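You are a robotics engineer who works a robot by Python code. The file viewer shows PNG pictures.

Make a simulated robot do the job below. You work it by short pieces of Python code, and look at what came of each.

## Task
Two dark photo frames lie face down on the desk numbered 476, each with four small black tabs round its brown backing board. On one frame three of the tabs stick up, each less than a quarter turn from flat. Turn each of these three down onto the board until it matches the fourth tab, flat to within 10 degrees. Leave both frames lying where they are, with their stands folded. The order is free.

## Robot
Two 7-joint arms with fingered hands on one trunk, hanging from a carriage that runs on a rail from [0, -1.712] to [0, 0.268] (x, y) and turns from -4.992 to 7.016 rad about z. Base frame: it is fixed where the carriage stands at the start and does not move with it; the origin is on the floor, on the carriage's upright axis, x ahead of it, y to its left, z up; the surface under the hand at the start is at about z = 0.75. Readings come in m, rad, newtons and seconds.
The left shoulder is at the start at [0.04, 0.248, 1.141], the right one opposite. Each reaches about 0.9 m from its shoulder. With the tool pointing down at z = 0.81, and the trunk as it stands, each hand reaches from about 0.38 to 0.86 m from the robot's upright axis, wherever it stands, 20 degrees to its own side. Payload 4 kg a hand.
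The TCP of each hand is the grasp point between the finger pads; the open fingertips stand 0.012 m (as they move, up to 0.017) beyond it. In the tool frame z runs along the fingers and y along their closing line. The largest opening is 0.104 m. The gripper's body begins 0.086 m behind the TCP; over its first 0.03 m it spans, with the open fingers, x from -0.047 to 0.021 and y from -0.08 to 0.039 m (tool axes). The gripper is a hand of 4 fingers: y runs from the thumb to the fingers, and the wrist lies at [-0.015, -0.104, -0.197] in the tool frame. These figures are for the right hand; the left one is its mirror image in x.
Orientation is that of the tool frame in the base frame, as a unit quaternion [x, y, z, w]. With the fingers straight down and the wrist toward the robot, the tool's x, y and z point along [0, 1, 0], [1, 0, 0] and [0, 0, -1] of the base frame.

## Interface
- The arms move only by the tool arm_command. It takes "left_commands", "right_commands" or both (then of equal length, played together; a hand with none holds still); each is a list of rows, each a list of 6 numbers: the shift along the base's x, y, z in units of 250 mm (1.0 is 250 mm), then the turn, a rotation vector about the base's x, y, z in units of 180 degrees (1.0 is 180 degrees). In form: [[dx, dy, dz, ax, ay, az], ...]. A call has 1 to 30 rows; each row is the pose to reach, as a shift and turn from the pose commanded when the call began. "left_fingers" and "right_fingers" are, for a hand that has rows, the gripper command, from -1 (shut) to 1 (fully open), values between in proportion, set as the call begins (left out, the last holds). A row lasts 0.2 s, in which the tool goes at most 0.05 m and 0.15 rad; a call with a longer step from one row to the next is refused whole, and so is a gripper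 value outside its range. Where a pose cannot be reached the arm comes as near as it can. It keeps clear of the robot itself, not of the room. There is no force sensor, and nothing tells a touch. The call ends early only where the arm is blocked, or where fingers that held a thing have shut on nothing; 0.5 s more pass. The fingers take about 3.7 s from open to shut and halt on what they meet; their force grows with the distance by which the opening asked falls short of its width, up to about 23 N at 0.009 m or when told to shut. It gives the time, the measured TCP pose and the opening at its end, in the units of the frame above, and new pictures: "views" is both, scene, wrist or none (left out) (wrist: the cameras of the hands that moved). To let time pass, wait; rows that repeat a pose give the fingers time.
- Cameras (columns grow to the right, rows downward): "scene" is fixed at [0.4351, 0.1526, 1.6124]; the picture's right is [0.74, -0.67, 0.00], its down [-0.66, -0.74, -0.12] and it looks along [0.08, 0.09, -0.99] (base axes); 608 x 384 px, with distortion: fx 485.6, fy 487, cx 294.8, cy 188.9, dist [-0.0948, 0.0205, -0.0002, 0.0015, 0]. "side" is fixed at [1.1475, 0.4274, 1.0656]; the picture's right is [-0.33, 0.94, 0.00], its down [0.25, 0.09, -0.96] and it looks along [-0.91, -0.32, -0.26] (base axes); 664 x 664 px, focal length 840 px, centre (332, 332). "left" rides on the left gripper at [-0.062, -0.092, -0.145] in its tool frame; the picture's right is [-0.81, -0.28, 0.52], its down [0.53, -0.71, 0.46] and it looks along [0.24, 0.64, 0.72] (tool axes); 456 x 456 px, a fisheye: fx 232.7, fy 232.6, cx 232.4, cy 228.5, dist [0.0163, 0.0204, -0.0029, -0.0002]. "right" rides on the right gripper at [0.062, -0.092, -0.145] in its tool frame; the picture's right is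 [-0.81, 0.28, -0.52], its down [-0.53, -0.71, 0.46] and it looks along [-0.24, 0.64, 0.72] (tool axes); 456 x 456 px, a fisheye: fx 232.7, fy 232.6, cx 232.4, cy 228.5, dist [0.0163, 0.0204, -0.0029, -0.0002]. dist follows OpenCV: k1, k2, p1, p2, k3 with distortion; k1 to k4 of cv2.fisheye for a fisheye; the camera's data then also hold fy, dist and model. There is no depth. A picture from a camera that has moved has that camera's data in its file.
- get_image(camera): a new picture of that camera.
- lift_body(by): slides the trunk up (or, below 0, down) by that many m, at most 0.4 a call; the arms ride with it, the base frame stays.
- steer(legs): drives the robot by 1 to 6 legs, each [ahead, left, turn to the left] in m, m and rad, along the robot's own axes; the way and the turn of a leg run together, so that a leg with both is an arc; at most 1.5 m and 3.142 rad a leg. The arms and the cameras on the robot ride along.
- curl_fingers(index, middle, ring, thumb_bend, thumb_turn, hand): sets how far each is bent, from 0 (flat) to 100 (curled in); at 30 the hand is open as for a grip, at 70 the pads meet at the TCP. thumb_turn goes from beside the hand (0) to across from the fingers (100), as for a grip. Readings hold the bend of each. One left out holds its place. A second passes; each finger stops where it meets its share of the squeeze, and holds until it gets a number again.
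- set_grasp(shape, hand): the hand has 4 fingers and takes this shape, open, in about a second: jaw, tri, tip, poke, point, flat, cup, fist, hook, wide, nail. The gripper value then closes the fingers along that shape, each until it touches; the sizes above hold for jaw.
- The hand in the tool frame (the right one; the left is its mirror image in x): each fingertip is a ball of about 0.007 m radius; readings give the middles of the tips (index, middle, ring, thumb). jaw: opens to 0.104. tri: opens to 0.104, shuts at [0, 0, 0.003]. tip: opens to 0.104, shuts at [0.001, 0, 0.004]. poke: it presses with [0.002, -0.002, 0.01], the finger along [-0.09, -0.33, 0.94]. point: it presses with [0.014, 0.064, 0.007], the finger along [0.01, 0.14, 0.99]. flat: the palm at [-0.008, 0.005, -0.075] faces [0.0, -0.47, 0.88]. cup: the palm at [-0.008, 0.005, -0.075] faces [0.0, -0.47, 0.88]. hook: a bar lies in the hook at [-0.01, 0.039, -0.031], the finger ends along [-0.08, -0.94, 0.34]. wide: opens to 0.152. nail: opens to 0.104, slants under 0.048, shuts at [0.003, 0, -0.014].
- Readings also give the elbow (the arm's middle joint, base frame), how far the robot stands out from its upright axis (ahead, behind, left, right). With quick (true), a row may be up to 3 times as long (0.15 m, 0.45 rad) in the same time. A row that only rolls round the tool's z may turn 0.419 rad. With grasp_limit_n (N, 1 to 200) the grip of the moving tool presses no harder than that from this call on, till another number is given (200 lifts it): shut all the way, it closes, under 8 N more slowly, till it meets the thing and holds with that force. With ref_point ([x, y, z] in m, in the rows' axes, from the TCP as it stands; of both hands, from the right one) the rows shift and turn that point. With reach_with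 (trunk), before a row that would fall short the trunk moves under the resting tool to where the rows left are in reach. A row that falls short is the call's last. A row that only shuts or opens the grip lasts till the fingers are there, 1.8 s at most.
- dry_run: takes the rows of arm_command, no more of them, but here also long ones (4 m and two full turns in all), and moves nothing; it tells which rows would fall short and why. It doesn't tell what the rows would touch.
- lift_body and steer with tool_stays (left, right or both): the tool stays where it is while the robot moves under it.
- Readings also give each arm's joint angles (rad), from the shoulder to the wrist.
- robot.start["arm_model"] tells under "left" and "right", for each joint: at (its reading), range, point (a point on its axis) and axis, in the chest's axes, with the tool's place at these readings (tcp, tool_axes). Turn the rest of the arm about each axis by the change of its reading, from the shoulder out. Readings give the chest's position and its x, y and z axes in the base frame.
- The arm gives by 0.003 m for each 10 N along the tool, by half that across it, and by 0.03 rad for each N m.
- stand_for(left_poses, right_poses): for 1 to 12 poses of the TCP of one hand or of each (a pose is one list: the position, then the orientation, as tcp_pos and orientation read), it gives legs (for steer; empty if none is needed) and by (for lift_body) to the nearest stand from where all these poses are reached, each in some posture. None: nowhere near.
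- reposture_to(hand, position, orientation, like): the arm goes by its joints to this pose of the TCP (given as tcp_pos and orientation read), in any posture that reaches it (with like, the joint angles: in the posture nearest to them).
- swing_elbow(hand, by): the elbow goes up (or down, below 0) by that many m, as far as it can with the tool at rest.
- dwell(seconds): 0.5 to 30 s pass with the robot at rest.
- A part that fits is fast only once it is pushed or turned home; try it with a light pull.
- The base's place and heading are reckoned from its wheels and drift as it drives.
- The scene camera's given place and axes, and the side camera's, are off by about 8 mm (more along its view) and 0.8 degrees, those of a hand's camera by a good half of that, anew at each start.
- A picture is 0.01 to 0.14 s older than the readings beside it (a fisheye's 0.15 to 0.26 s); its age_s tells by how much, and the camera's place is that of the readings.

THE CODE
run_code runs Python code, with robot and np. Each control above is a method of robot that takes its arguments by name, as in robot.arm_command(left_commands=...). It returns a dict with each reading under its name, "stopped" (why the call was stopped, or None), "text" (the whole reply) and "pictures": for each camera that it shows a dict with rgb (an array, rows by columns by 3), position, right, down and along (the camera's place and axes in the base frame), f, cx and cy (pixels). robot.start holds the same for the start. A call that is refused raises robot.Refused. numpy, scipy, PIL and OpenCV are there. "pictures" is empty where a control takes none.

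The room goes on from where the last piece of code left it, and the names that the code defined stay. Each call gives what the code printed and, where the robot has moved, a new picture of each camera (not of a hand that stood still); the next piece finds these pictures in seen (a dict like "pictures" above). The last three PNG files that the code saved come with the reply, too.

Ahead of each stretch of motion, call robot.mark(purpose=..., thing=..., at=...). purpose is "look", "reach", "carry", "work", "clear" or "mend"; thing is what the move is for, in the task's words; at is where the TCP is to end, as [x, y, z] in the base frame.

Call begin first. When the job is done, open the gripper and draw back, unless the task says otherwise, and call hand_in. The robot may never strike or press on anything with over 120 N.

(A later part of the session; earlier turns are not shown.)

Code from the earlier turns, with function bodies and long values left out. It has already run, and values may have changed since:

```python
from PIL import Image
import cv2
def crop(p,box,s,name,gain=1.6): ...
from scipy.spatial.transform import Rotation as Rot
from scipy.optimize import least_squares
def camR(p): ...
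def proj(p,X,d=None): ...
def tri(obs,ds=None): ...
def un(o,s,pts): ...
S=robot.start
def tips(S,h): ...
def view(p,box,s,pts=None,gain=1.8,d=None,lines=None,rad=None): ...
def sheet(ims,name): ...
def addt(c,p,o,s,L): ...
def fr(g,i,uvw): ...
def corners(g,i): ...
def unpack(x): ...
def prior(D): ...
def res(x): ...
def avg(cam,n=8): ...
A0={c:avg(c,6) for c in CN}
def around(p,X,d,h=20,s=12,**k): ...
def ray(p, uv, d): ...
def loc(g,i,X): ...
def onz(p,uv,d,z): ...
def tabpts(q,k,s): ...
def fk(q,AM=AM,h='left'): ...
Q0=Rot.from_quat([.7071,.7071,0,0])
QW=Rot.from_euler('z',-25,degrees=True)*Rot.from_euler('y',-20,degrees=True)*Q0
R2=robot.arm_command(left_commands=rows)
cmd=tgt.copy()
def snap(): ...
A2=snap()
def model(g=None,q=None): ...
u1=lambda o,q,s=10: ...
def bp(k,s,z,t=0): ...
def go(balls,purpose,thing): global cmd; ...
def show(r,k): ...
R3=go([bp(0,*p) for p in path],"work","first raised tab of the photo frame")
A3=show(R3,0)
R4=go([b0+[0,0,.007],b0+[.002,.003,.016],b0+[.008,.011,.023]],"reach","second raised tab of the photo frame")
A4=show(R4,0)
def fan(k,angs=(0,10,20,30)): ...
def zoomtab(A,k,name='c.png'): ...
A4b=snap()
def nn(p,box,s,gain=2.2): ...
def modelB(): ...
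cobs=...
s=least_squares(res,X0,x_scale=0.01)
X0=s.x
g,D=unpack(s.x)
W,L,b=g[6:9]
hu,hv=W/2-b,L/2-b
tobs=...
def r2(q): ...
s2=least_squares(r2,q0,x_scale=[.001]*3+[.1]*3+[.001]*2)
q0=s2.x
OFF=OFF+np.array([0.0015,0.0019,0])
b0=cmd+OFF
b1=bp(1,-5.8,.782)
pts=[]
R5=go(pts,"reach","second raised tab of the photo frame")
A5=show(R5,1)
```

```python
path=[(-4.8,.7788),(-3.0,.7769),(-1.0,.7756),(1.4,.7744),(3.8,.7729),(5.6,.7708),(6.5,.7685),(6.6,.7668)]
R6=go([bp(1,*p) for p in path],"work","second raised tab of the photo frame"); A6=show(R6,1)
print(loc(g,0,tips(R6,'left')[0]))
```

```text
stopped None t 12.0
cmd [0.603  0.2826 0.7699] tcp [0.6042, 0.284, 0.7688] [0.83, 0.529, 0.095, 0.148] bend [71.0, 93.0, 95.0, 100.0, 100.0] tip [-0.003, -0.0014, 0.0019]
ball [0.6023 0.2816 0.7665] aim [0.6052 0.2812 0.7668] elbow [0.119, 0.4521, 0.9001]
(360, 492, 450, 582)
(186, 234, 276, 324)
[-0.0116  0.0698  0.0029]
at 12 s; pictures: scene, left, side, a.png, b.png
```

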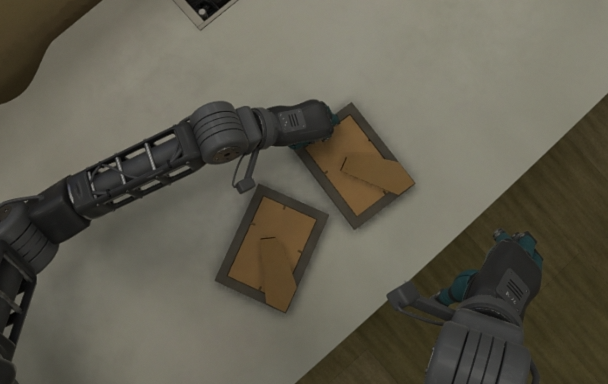

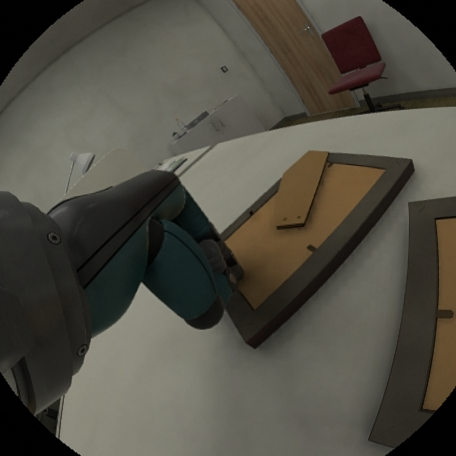

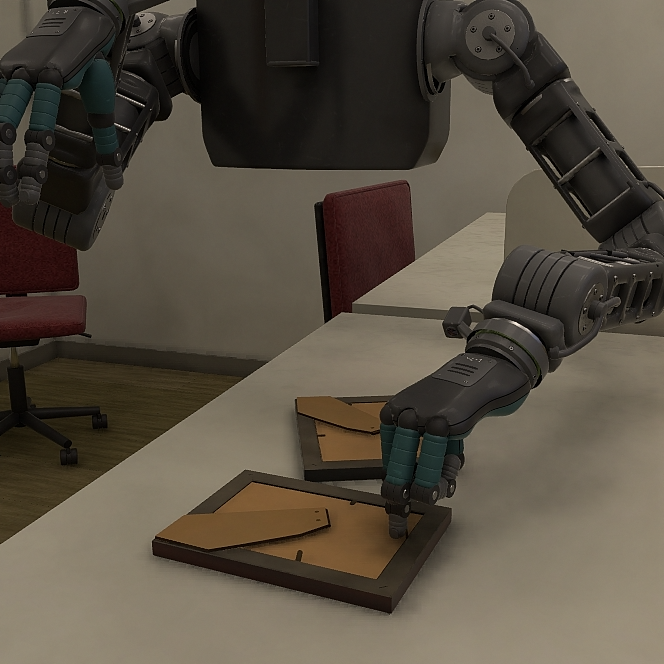

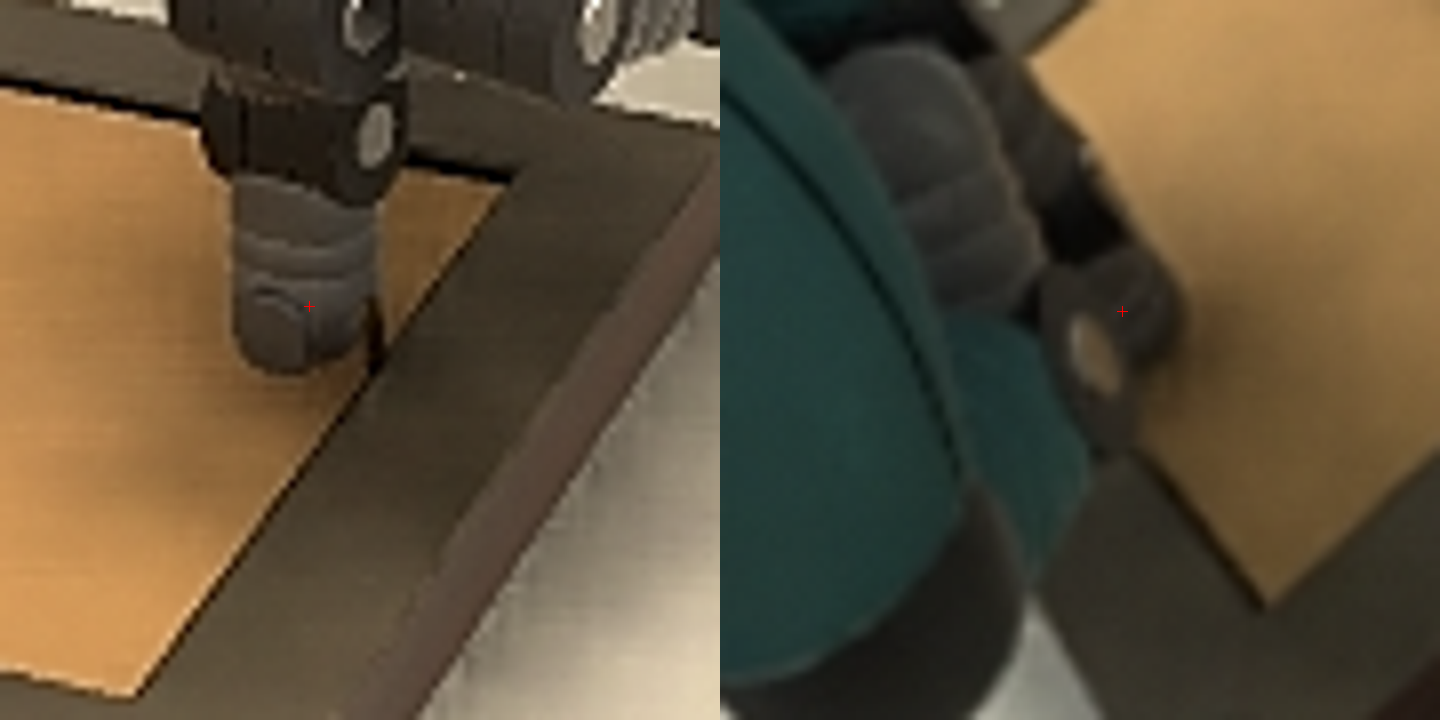

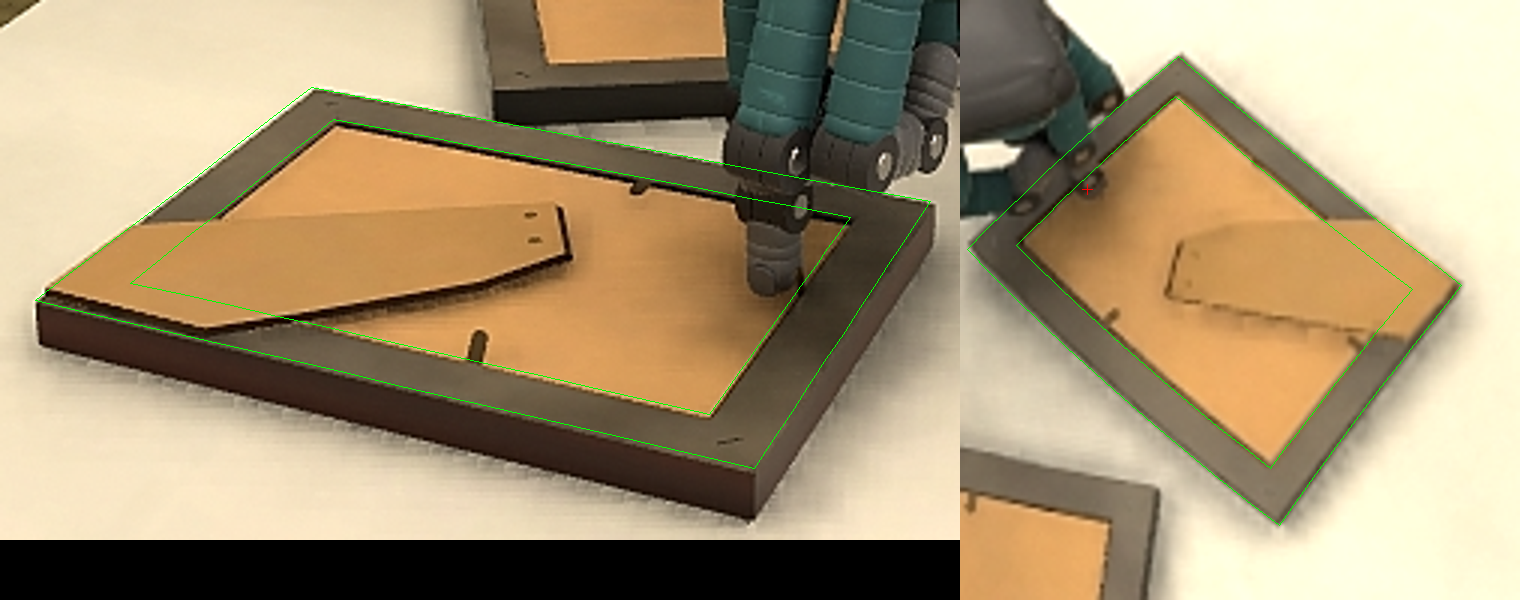

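```python
from scipy.ndimage import map_coordinates, gaussian_filter
g_ref=g.copy()
def samp(im,U): return np.stack([map_coordinates(im[...,c],[U[:,1],U[:,0]],order=1,mode='nearest') for c in range(3)],1)
def track(A,cams=('side','right','scene'),x0=None,i=0):
    uu,vv=np.meshgrid(np.arange(-.072,.072,.001),np.arange(-.097,.097,.001)); Lp=np.c_[uu.ravel(),vv.ravel(),np.zeros(uu.size)]
    x=np.zeros(3) if x0 is None else np.array(x0,float)
    for sg in (2.5,0.9):
        dat=[]
        for c in cams:
            a=gaussian_filter(A0[c]['rgb'].astype(float),(sg,sg,0)); bb=gaussian_filter(A[c]['rgb'].astype(float),(sg,sg,0))
            dat.append((c,samp(a,proj(A0[c],fr(g_ref,i,Lp),D[c])),bb))
        def r(x):
            gg=g_ref.copy(); gg[3*i:3*i+3]+=x; X=fr(gg,i,Lp)
            return np.concatenate([(samp(bb,proj(A[c],X,D[c]))-ref)[:,[0,2]].ravel() for c,ref,bb in dat])
        def jac(x):
            return np.stack([(r(x+e)-r(x-e))/(2*e.sum()) for e in np.diag([2e-4,2e-4,2e-3])],1)
        x=least_squares(r,x,jac=jac,loss='cauchy',f_scale=5,x_scale=[.001,.001,.01],max_nfev=25).x
    return x
print('A5',track(A5)*[1000,1000,57.3]); dx6=track(A6); print('A6',dx6*[1000,1000,57.3])
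sheet([view(A[c],(375,470,435,555),8,tips(r,'left')[:1],d=D[c],gain=2.6) for A,r in((A5,R5),(A6,R6)) for c in ['side']]+[view(A3['side'],(325,437,385,522),8,tips(R3,'left')[:1],d=D['side'],gain=2.6)],'a.png')
sheet([view(A['right'],(5,185,55,235),14,tips(r,'left')[:1],d=D['right'],gain=2.6) for A,r in((A5,R5),(A6,R6))],'b.png')
sheet([view(A['left'],(200,230,260,310),8,tips(r,'left')[:1],d=D['left'],gain=3) for A,r in((A5,R5),(A6,R6),(A3,R3))],'c.png')
for r in (R2,R3,R4,R5,R6): print(fk(r['left_joint angles'])[0]-r['left_tcp_pos'],r['chest position'],r['left_fingertips'])
```

```text
A5 [ 0.2412 -0.0579 -0.0104]
A6 [ 1.1364  0.6892 -0.4429]
[ 0.001  -0.0014  0.0002] [0.0012, -0.0001, 1.1405] [[-0.0027, 0.0008, 0.0036], [0.0093, -0.0036, -0.0471], [0.0254, -0.007, -0.055], [-0.0075, -0.003, -0.0413]]
[ 0.0004 -0.0009 -0.0013] [0.0013, -0.0001, 1.1405] [[-0.0014, 0.0001, 0.0031], [0.0093, -0.0036, -0.0471], [0.0254, -0.007, -0.055], [-0.0075, -0.003, -0.0413]]
[ 0.0015 -0.0009 -0.0009] [0.0013, -0.0001, 1.1404] [[-0.0014, 0.0001, 0.0031], [0.0093, -0.0036, -0.0471], [0.0254, -0.007, -0.055], [-0.0075, -0.003, -0.0413]]
[0.001  0.0004 0.0001] [0.0012, -0.0002, 1.1405] [[-0.0014, 0.0001, 0.0031], [0.0093, -0.0036, -0.0471], [0.0254, -0.007, -0.055], [-0.0075, -0.003, -0.0413]]
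[ 0.0017 -0.001   0.001 ] [0.0013, -0.0004, 1.1407] [[-0.003, -0.0014, 0.0019], [0.0093, -0.0036, -0.0471], [0.0254, -0.007, -0.055], [-0.006, -0.0036, -0.041]]
at 12 s; pictures: a.png, b.png, c.png
```

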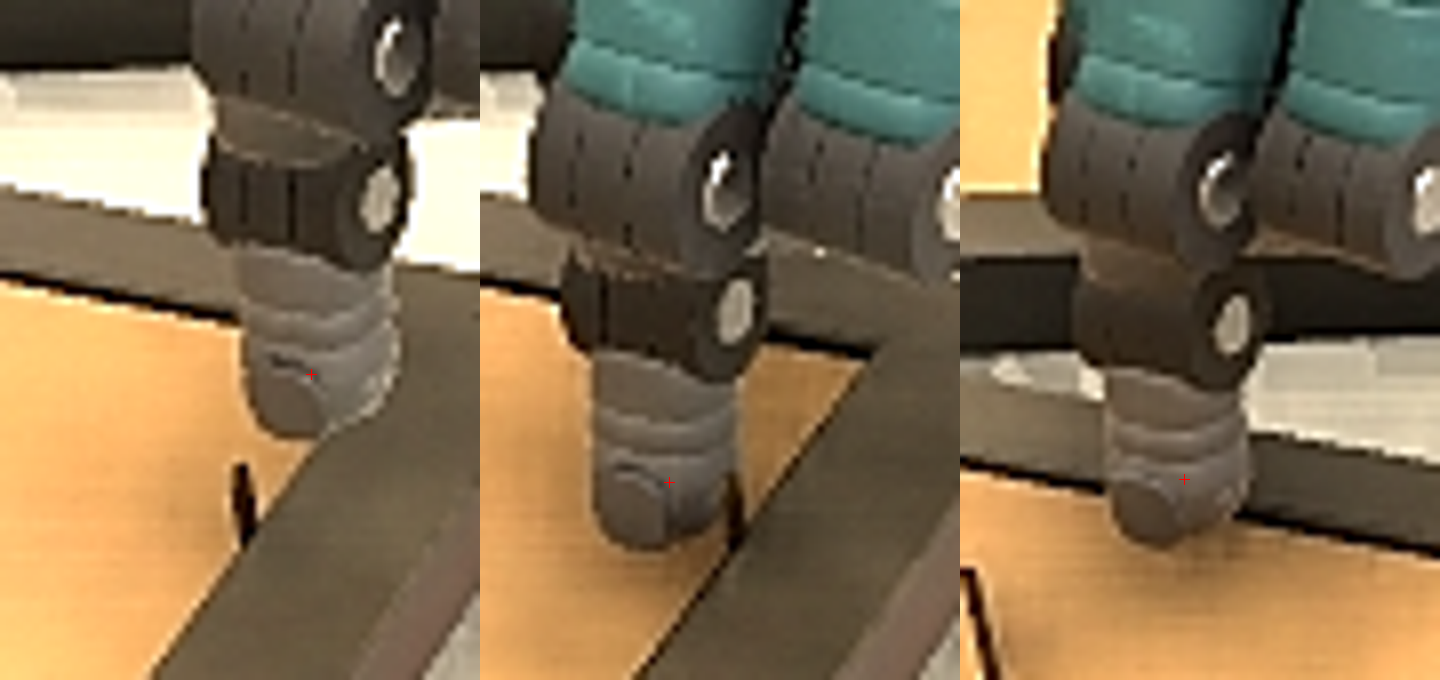

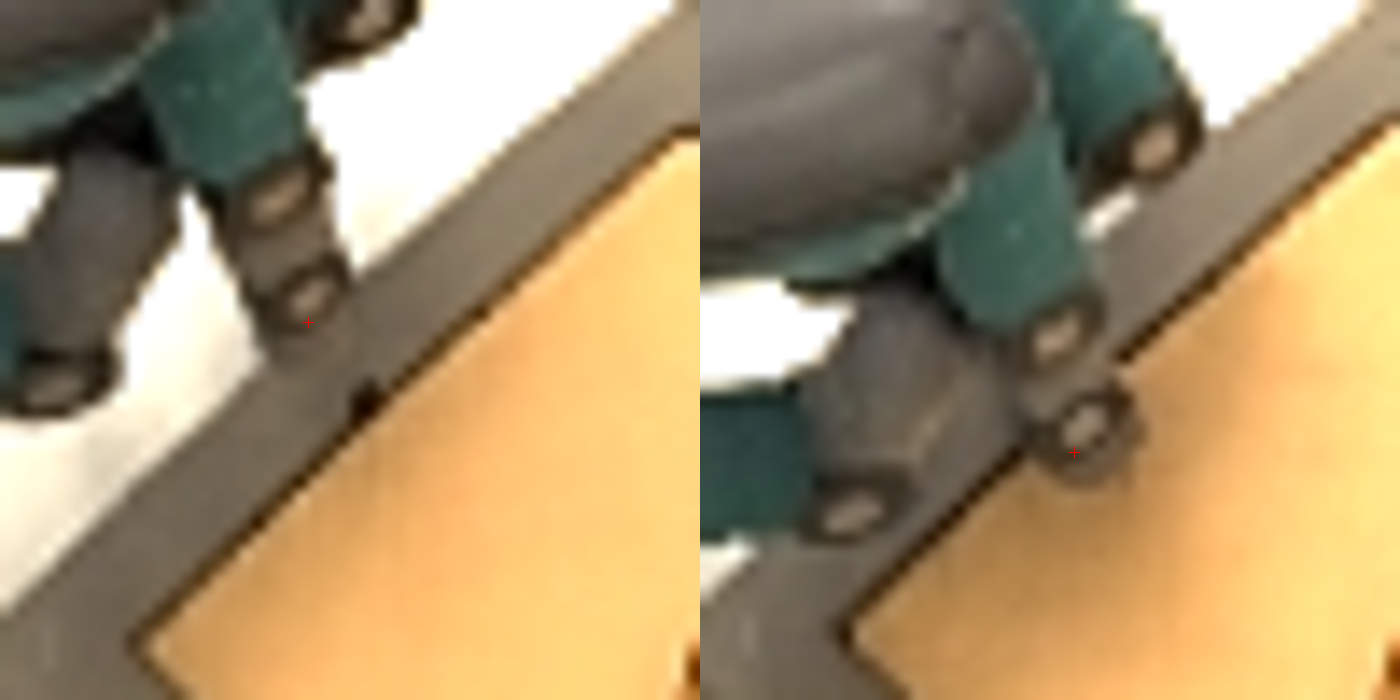

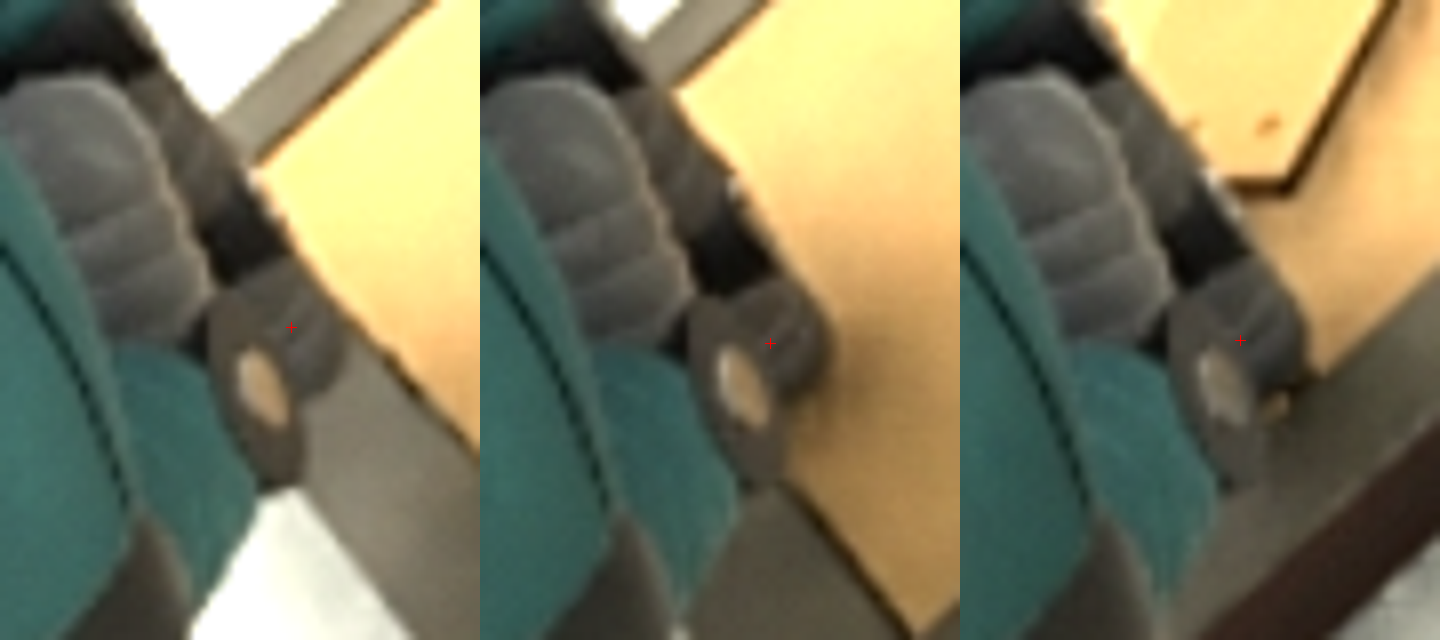

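```python
mask=np.zeros((456,456),np.uint8); cv2.circle(mask,(232,228),262,1,-1)
cv2.fillPoly(mask,[np.array([(0,180),(60,195),(160,160),(190,170),(230,235),(250,270),(240,305),(215,338),(180,330),(150,300),(95,345),(70,410),(0,430)])],0)
def fitleft(p,gg):
    im=p['rgb'].astype(float); lum=im[...,0]; d=D['left'].copy()
    for rng in (5,2.5,1.5):
        E=[]
        for i in (0,1):
            C=corners(gg,i); cen=C[:4].mean(0)
            for o in (0,4):
                for j in range(4):
                    a,b_=C[o+j],C[o+(j+1)%4]; out=(a+b_)/2-cen; out/=np.linalg.norm(out)
                    for f in np.linspace(.05,.95,30):
                        X=a+f*(b_-a); l=loc(gg,i,X)
                        if l[0]>0.01 and l[1]<-0.02: continue
                        U=proj(p,[X,X+(b_-a)*.01,X+out*.001],d); t=U[1]-U[0]; n=np.array([-t[1],t[0]])/np.linalg.norm(t)
                        if n@(U[2]-U[0])<0: n=-n
                        u=U[0]
                        if not(6<u[0]<449 and 6<u[1]<449) or not mask[int(u[1]),int(u[0])]: continue
                        facing=out@(p['position']-X)>0
                        if o==0: pol=-1 if facing else 1
                        else:
                            v=p['position']-X
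                            pol=-1 if facing else 1
                            if facing and out@v<0.9*v[2]: continue
                        ss=np.arange(-rng,rng+.01,.1); Q=u+ss[:,None]*n
                        gr=pol*(map_coordinates(lum,[Q[:,1]+.5*n[1],Q[:,0]+.5*n[0]],order=1)-map_coordinates(lum,[Q[:,1]-.5*n[1],Q[:,0]-.5*n[0]],order=1))
                        k=gr.argmax()
                        if gr[k]>8 and 0<k<len(ss)-1: E.append((X,Q[k],n))
        XX=np.array([e[0] for e in E]); QQ=np.array([e[1] for e in E]); NN=np.array([e[2] for e in E])
        s=least_squares(lambda d:((proj(p,XX,d)-QQ)*NN).sum(1),d,loss='cauchy',f_scale=.5,x_scale=.001); d=s.x
    print(len(E),np.median(np.abs(s.fun)),d-D['left'],'cam shift',camR(p).T@(d-D['left'])[:3])
    return d
g6=g.copy(); g6[:3]+=dx6
for nm,A,r,gg,us,ul in [('R3',A3,R3,g,u1((325,437),(1177-960,470),8),u1((200,230),(1250-960,340),8)),('R5',A5,R5,g,u1((375,470),(320,360),8),u1((200,230),(287,342),8)),('R6',A6,R6,g6,u1((375,470),(665-480,472),8),u1((200,230),(775-480,345),8))]:
    d=fitleft(A['left'],gg); X,rs=tri([(A['side'],us),(A['left'],ul)],[D['side'],d]); print(nm,'seen',loc(gg,0,X),rs,'read',loc(gg,0,tips(r,'left')[0]))
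```

```text
164 0.20386662806541625 [ 0.0005 -0.0003  0.0002  0.0014  0.0009 -0.0032] cam shift [ 0.0001 -0.0006 -0.0002]
R3 seen [-0.0464  0.0185  0.0054] [ 0.1937  0.061   0.0875 -0.1835] read [-0.0451  0.0197  0.0053]
131 0.2031895438985704 [-0.0005 -0.0018  0.0007  0.0005 -0.0038 -0.0034] cam shift [ 0.0012 -0.001   0.0011]
R5 seen [-0.0103  0.0823  0.0185] [-0.2974 -0.0763 -0.1716  0.2947] read [-0.0094  0.0821  0.0174]
139 0.19123861253551708 [-0.0013 -0.0021  0.0012  0.004  -0.0011 -0.004 ] cam shift [ 0.0021 -0.0008  0.0016]
R6 seen [-0.0126  0.0686  0.0042] [-0.1084 -0.0288 -0.0597  0.1061] read [-0.0133  0.069   0.0029]
at 12 s; pictures: none, as the robot has not moved
```

```python
b0=cmd+OFF
g=g.copy(); g[:3]=g_ref[:3]+dx6
off=np.array([-0.002,0.0003,0.0032]); bias=OFF-QW.apply(off)+[-0.0009,0,0]; b0=cmd+QW.apply(off)+bias
zr=g[9]; H=lambda h:zr+h/1000
balls=[b0+[0,-.0005,.007],bp(1,5.5,H(18),-1),bp(1,1,H(21.5)),bp(1,-4,H(21)),bp(1,-7.5,H(17.5)),bp(1,-8,H(14))]
fr_=[.03,.22,.48,.74,.94,1]; dy=np.radians(30)
rows=[]
for b_,f in zip(balls,fr_):
    Q=Rot.from_euler('z',dy*f)*QW; p=b_-Q.apply(off)-bias; rows.append([*((p-cmd)/.25),0,0,dy*f/np.pi])
print(robot.dry_run(left_commands=rows)['text'])
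robot.mark(purpose="mend",thing="second raised tab of the photo frame",at=p.tolist())
R7=robot.arm_command(left_commands=rows); cmd=p.copy(); QW=Q; OFF=QW.apply(off)+bias
print(R7['stopped'],R7['left_tcp_pos'],cmd,R7['left_elbow'],R7['left_fingertips'][0],'read',loc(g,0,tips(R7,'left')[0]),'aim',loc(g,0,balls[-1]))
A7=show(R7,1); dx7=track(A7,x0=dx6); print(dx7*[1000,1000,57.3])
```

```text
every row is in reach
left fingertips at the last pose, as now bent (base frame): [[0.607, 0.295, 0.778], [0.586, 0.306, 0.823], [0.579, 0.321, 0.829], [0.589, 0.291, 0.817]]
None [0.6069, 0.2996, 0.7798] [0.6056 0.2973 0.7808] [0.1062, 0.3711, 0.8478] [-0.0029, 0.0007, 0.0026] read [-0.0081  0.0847  0.014 ] aim [-0.0088  0.0843  0.014 ]
(361, 494, 451, 584)
(210, 230, 300, 320)
[ 1.0711  0.9906 -0.4293]
at 14 s; pictures: scene, left, side, a.png, b.png
```

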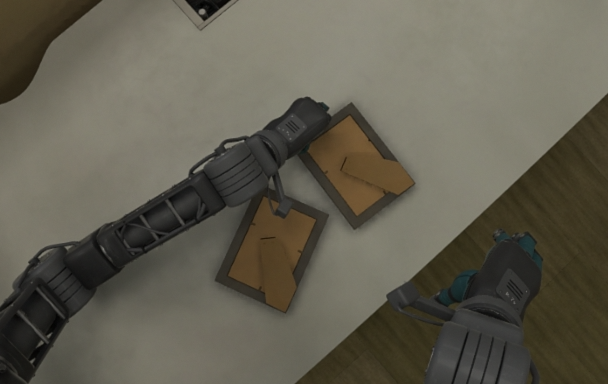

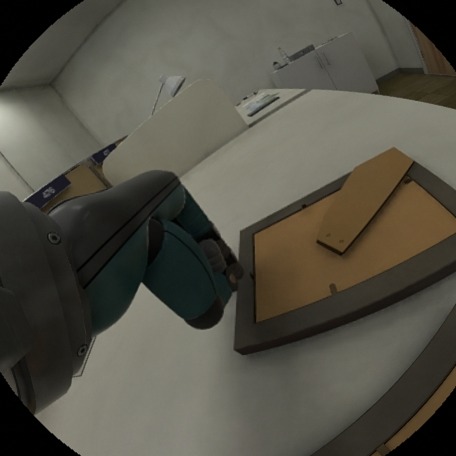

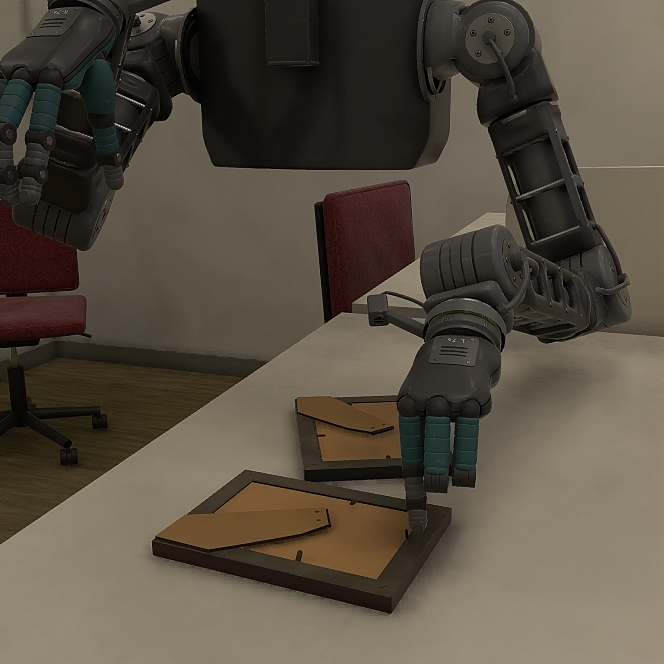

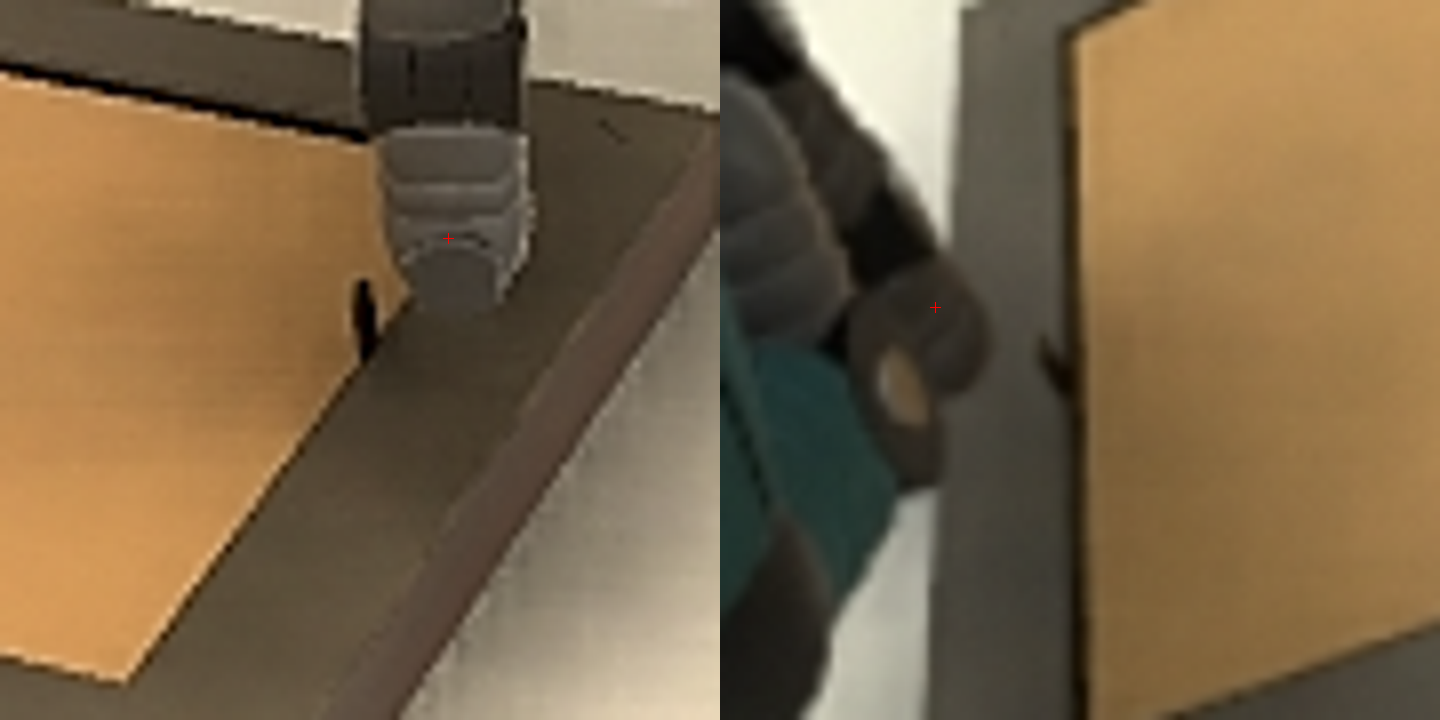

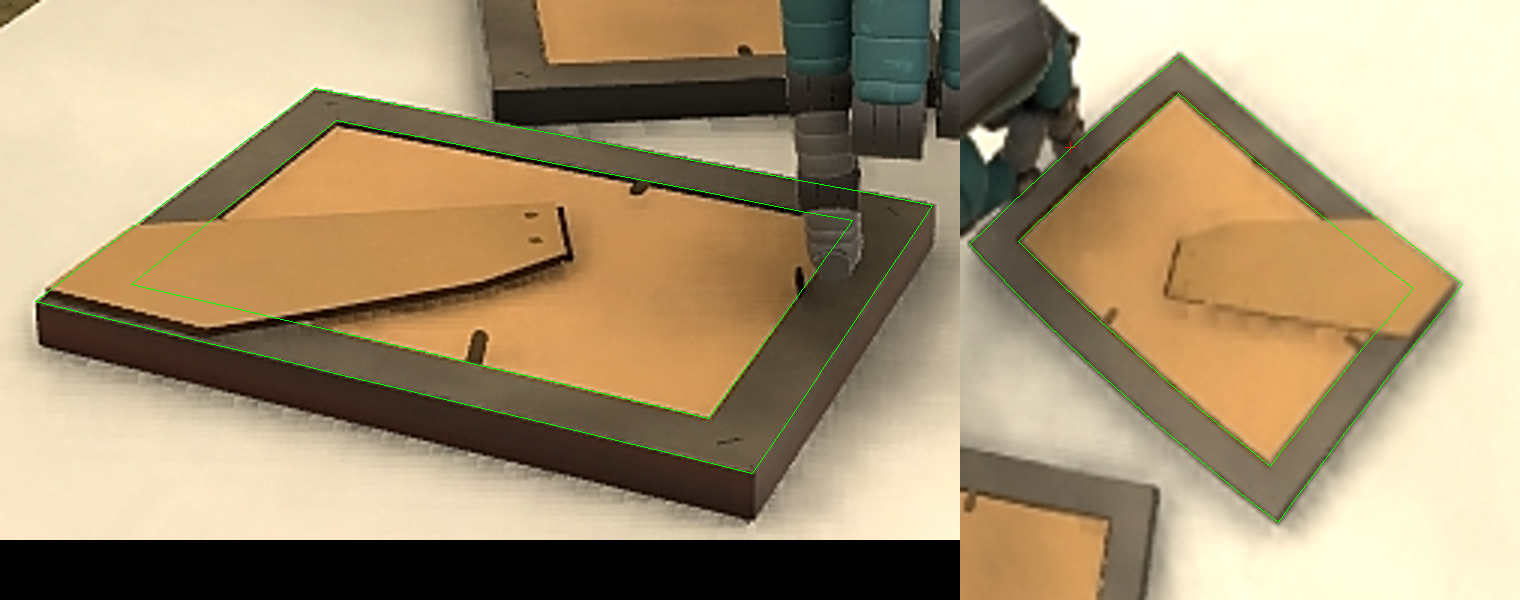

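```python
g[:3]=g_ref[:3]+dx7
d=fitleft(A7['left'],g); X,rs=tri([(A7['side'],u1((361,494),(456,232),8)),(A7['left'],u1((210,230),(208,338),8))],[D['side'],d]); print('seen',loc(g,0,X),rs)
X,rs=tri([(A7['side'],u1((361,494),(361,281),8)),(A7['left'],u1((210,230),(322,338),8))],[D['side'],d]); print('tab tip',loc(g,0,X),rs,q0[1],hv)
```

```text
131 0.17885147895623138 [ 0.0008 -0.0022 -0.0001 -0.002  -0.0011 -0.0035] cam shift [ 0.0011 -0.0018  0.0011]
seen [-0.009   0.0844  0.014 ] [-0.4179  0.0887 -0.4084  0.2364]
tab tip [-0.0086  0.0754  0.0074] [-0.7056  0.103  -0.6589  0.4214] -0.008769611433238646 0.07627851756420433
at 14 s; pictures: none, as the robot has not moved
```

```python
path=[(-6,11.7),(-4.2,10.1),(-2.3,8.9),(-0.3,8.1)]
R8=go([bp(1,s_,H(h_)) for s_,h_ in path],"work","second raised tab of the photo frame"); A8=show(R8,1)
dx8=track(A8,x0=dx7); print(dx8*[1000,1000,57.3],loc(g,0,tips(R8,'left')[0]))
```

```text
stopped None t 14.6
cmd [0.6049 0.29   0.7749] tcp [0.6045, 0.2921, 0.7739] [0.666, 0.725, 0.127, 0.119] bend [71.0, 93.0, 95.0, 100.0, 100.0] tip [-0.0022, 0.0005, 0.0031]
ball [0.6062 0.29   0.7712] aim [0.6073 0.2891 0.7717] elbow [0.1077, 0.3701, 0.8443]
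(361, 494, 451, 584)
(198, 231, 288, 321)
[ 1.1196 -3.3703 -0.3351] [-0.0099  0.0774  0.0075]
at 15 s; pictures: scene, left, side, a.png, b.png
```

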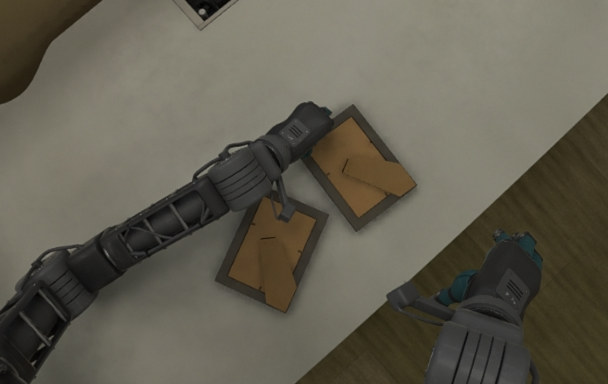

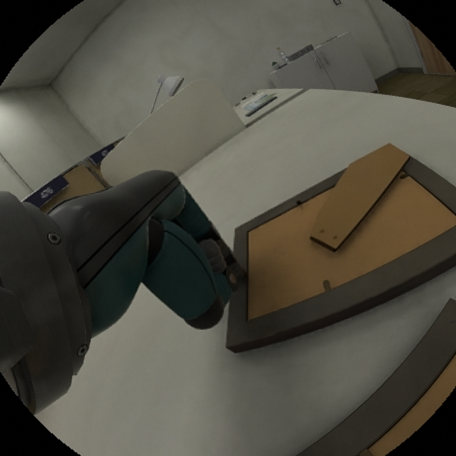

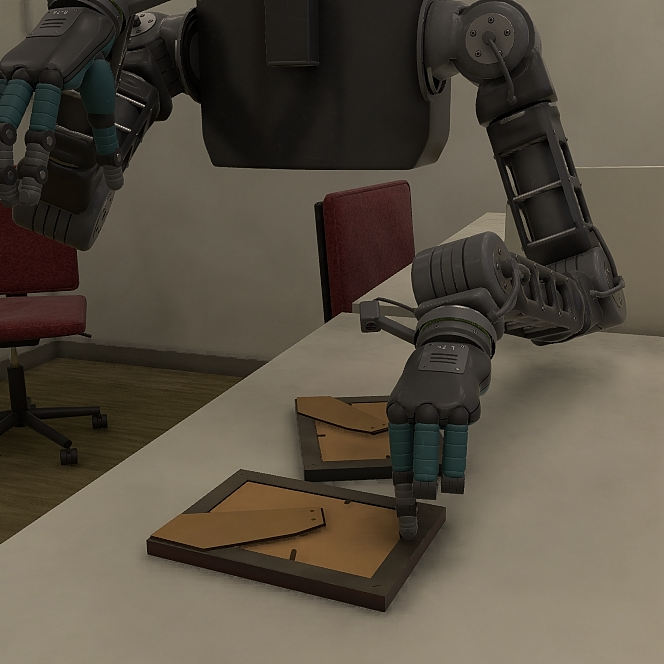

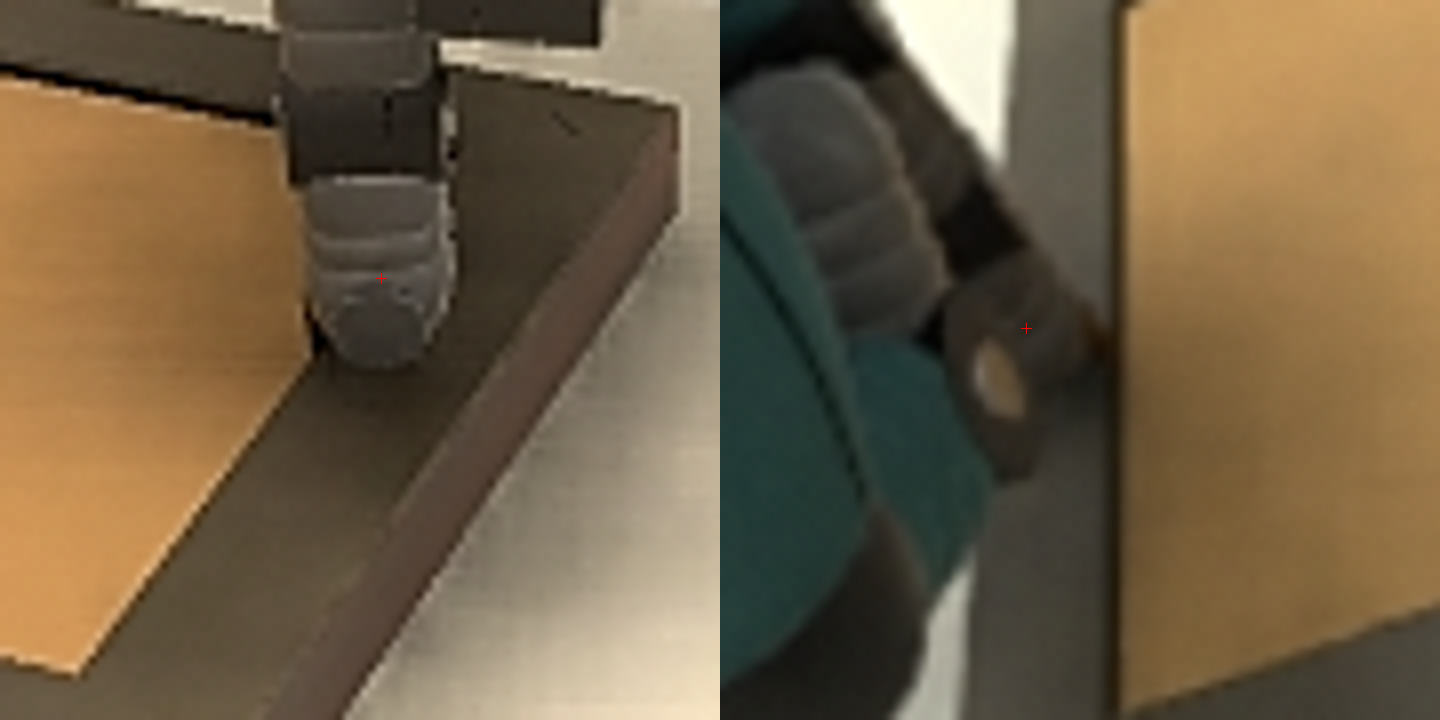

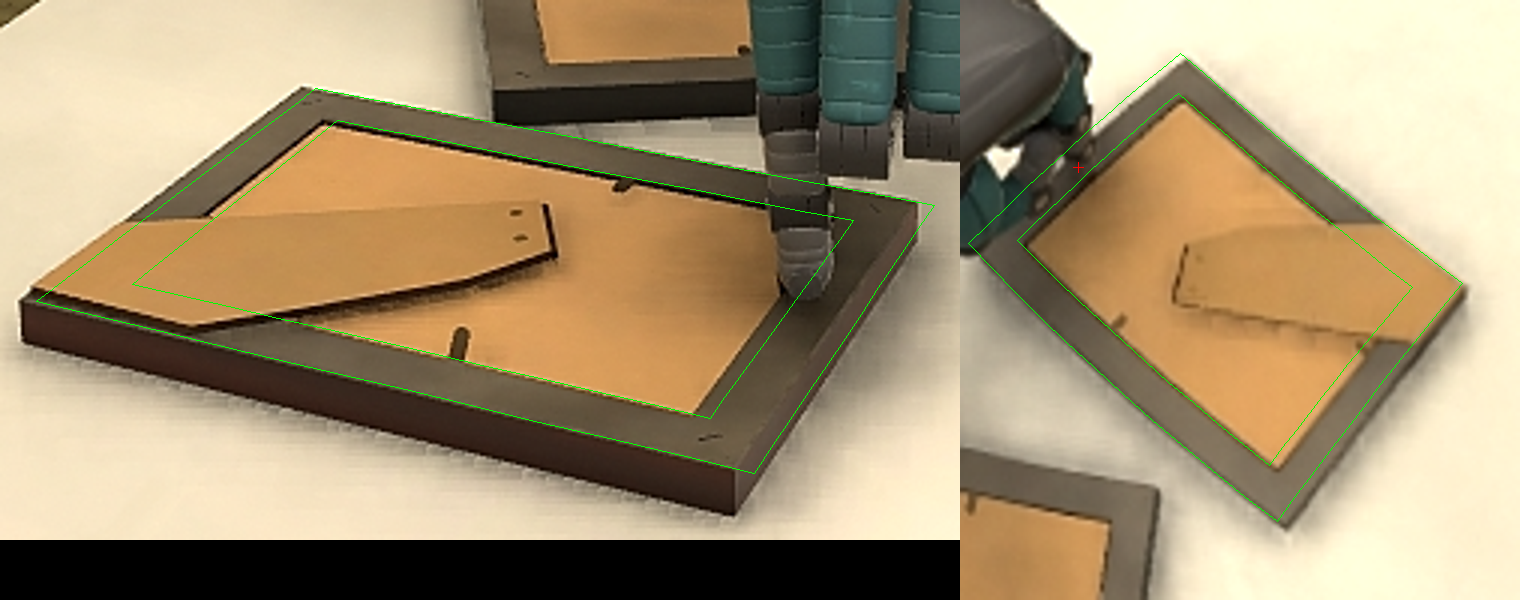

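```python
g[:3]=g_ref[:3]+dx8
yawR=np.radians(65); QR=Rot.from_euler('z',yawR)*Q0
mid=fr(g,0,(-0.014,-0.0835,0))[0]
offR=(np.array(S['right_fingertips'][0])+np.array(S['right_fingertips'][1]))/2
tR=mid-QR.apply(offR); tR[2]=0.7695
print(tR,[loc(g,0,tR+QR.apply(t)) for t in S['right_fingertips']])
pR0=np.array(S['right_tcp_pos']); hov=tR+[0,0,0.014]
n=12; rows=[]
for i in range(1,n+1):
    a=(1-np.cos(np.pi*i/n))/2; ah=1-(1-a)**1.25; ar=0.5*a+0.5*min(1,i/(n-1)); d=hov-pR0
    rows.append([d[0]*ah/.25,d[1]*ah/.25,d[2]*a/.25,0,0,yawR*ar/np.pi])
r=robot.dry_run(right_commands=rows); print(r['text'])
if 'every row is in reach' in r['text']:
    robot.mark(purpose="reach",thing="rim of the photo frame, to steady it",at=tR.tolist())
    R9=robot.arm_command(right_commands=rows); cmdR=hov.copy(); print(R9['text'])
    A9=snap(); T=tips(R9,'right'); print([loc(g,0,t) for t in T])
    view(A9['side'],(130,400,310,560),6,T,d=D['side']).save('a.png')
    view(A9['right'],(100,130,330,360),4,T,d=D['right'],lines=model()).save('b.png')
```

```text
[0.5626 0.0733 0.7695] [array([-0.0226, -0.0814,  0.0031]), array([-0.0054, -0.0856,  0.0027]), array([ 0.009 , -0.0926,  0.0061]), array([-0.0592, -0.1924,  0.0037])]
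every row is in reach
right fingertips at the last pose, as now bent (base frame): [[0.582, 0.127, 0.781], [0.598, 0.121, 0.78], [0.613, 0.114, 0.784], [0.538, 0.019, 0.782]]
t: 17.6
left_tcp_pos: [0.6055, 0.2914, 0.774]
left_orientation: [0.666, 0.725, 0.127, 0.119]
left_width: 0.0002
left_shape: poke
left_bend: [71.0, 93.0, 95.0, 100.0, 100.0]
left_fingertips: [[-0.0021, 0.0003, 0.0028], [0.0093, -0.0036, -0.0471], [0.0254, -0.007, -0.055], [-0.0073, -0.0028, -0.0408]]
left_joint angles: [0.113, 0.391, -0.155, 1.848, 0.072, -0.941, 0.407]
left_elbow: [0.1054, 0.3675, 0.8438]
right_tcp_pos: [0.5644, 0.0723, 0.7838]
right_orientation: [0.217, 0.976, -0.002, 0.002]
right_width: 0.1035
right_shape: jaw
right_bend: [30.0, 30.0, 30.0, 30.0, 97.0]
right_fingertips: [[0.0059, 0.0579, 0.0028], [-0.0116, 0.06, 0.0032], [-0.0276, 0.0586, -0.0002], [0.0009, -0.0589, 0.0022]]
right_joint angles: [0.834, 0.182, -0.958, 1.372, 0.927, -1.14, -0.281]
right_elbow: [0.2898, -0.283, 0.937]
right joints allow a turn about the tool's z of: [2.094, -1.047]
trunk travel left (down, up): [-0.263, 0.5]
robot x, y, heading: [0.0013, -0.0009, -0.001]
stands out: [0.638, 0.094, 0.438, 0.362]
chest position: [0.0013, -0.0001, 1.1403]
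chest axes: [[1.0, 0.0, 0.0001], [0.0, 1.0, 0.0001], [-0.0001, -0.0001, 1.0]]
[array([-0.0206, -0.0822,  0.0171]), array([-0.0035, -0.0865,  0.0168]), array([ 0.0109, -0.0935,  0.0203]), array([-0.0574, -0.1932,  0.0181])]
at 18 s; pictures: scene, right, side, a.png, b.png
```

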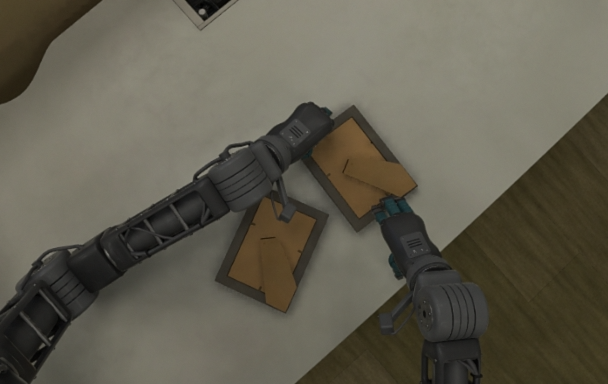

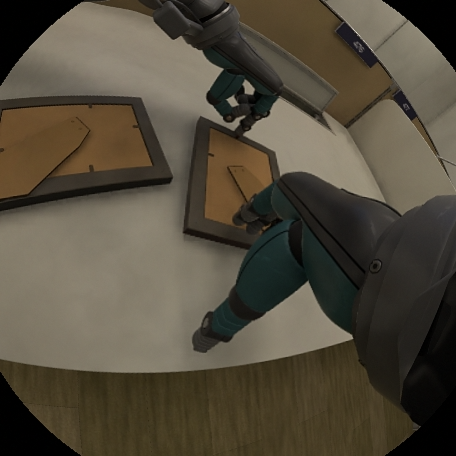

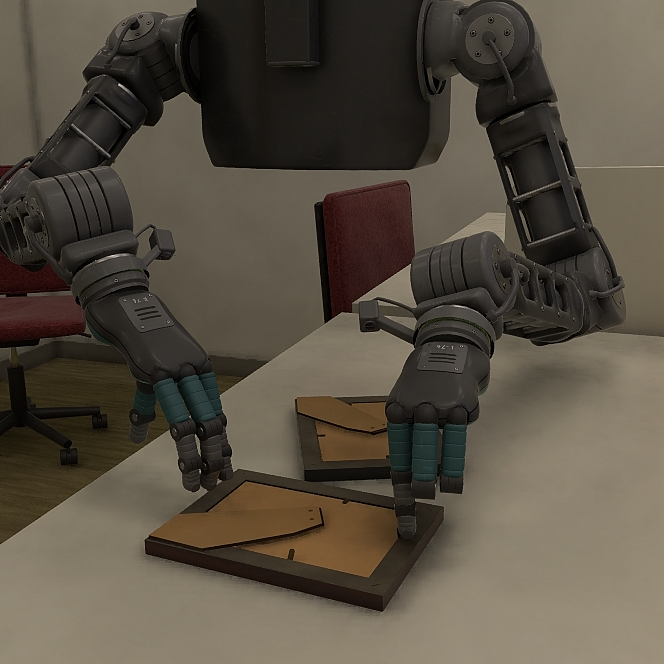

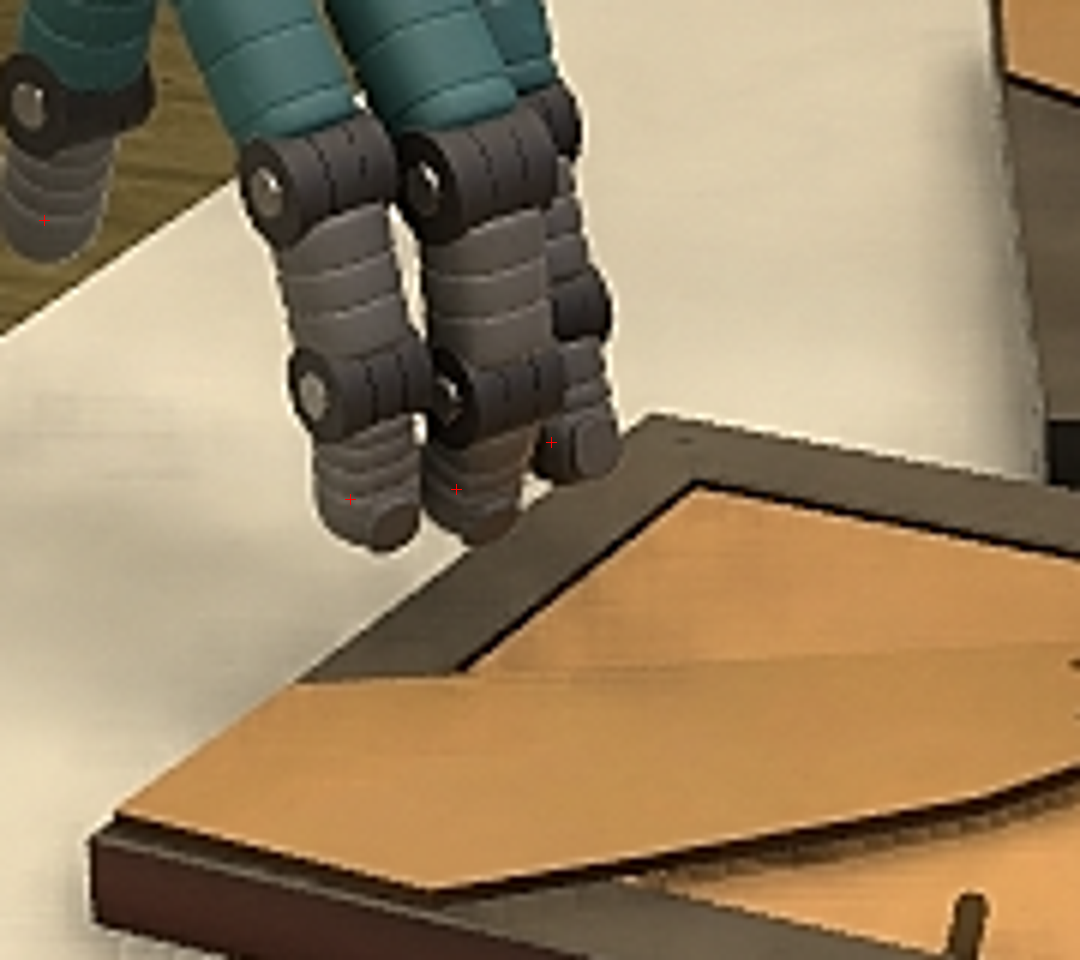

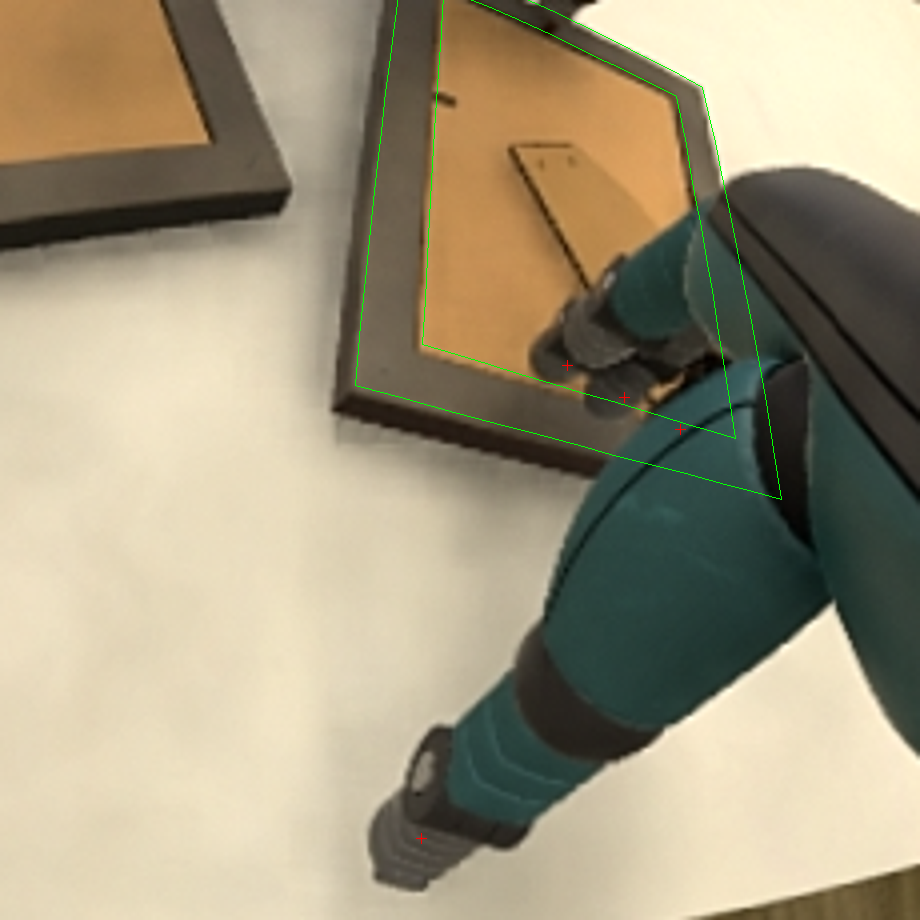

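```python
endR=cmdR+[-0.003,-0.0015,-0.0145]
robot.mark(purpose="work",thing="rim of the photo frame, to steady it",at=endR.tolist())
R10=robot.arm_command(right_commands=[[*(np.array(d)/.25),0,0,0] for d in [(-.0025,-.0013,-.007),(-.003,-.0015,-.0115),(-.003,-.0015,-.0145)]]); cmdR=endR.copy()
print(R10['stopped'],cmdR,R10['right_tcp_pos'],R10['right_fingertips'],R10['right_bend'],R10['left_tcp_pos'])
T=tips(R10,'right')
def show(r,k):
    A=snap(); T=tips(r,'left')[:1]; h=tabpts(q0,k,0)[0]
    sheet([around(A['side'],h,D['side'],h=32,s=8,pts=T,gain=2.3),around(A['left'],h,D['left'],h=32,s=8,pts=T,gain=2.6),around(A['right'],h,D['right'],h=21,s=12,gain=2.3)],'a.png')
    view(A['side'],(130,430,460,620),4,d=D['side'],lines=model()).save('b.png')
    return A
A10=show(R10,1); dx10=track(A10,('side','scene'),x0=dx8); print(dx10*[1000,1000,57.3]); g[:3]=g_ref[:3]+dx10
print([loc(g,0,t) for t in T],loc(g,0,tips(R10,'left')[0]),loc(g,0,cmd+OFF))
```

```text
None [0.5596 0.0718 0.769 ] [0.5621, 0.0719, 0.7744] [[0.0059, 0.0579, 0.0028], [-0.0108, 0.0574, 0.004], [-0.0276, 0.0586, -0.0002], [0.0009, -0.0589, 0.0022]] [30.0, 31.0, 30.0, 30.0, 97.0] [0.6058, 0.2912, 0.7741]
(368, 506, 432, 570)
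(214, 243, 278, 307)
(219, 112, 261, 154)
[ 1.1303 -4.8987 -0.2839]
[array([-0.0231, -0.0812,  0.0085]), array([-0.0076, -0.0876,  0.0074]), array([ 0.0085, -0.0925,  0.0118]), array([-0.06  , -0.1922,  0.008 ])] [-0.0092  0.0826  0.0079] [-0.0091  0.0825  0.0081]
at 19 s; pictures: scene, right, side, a.png, b.png
```

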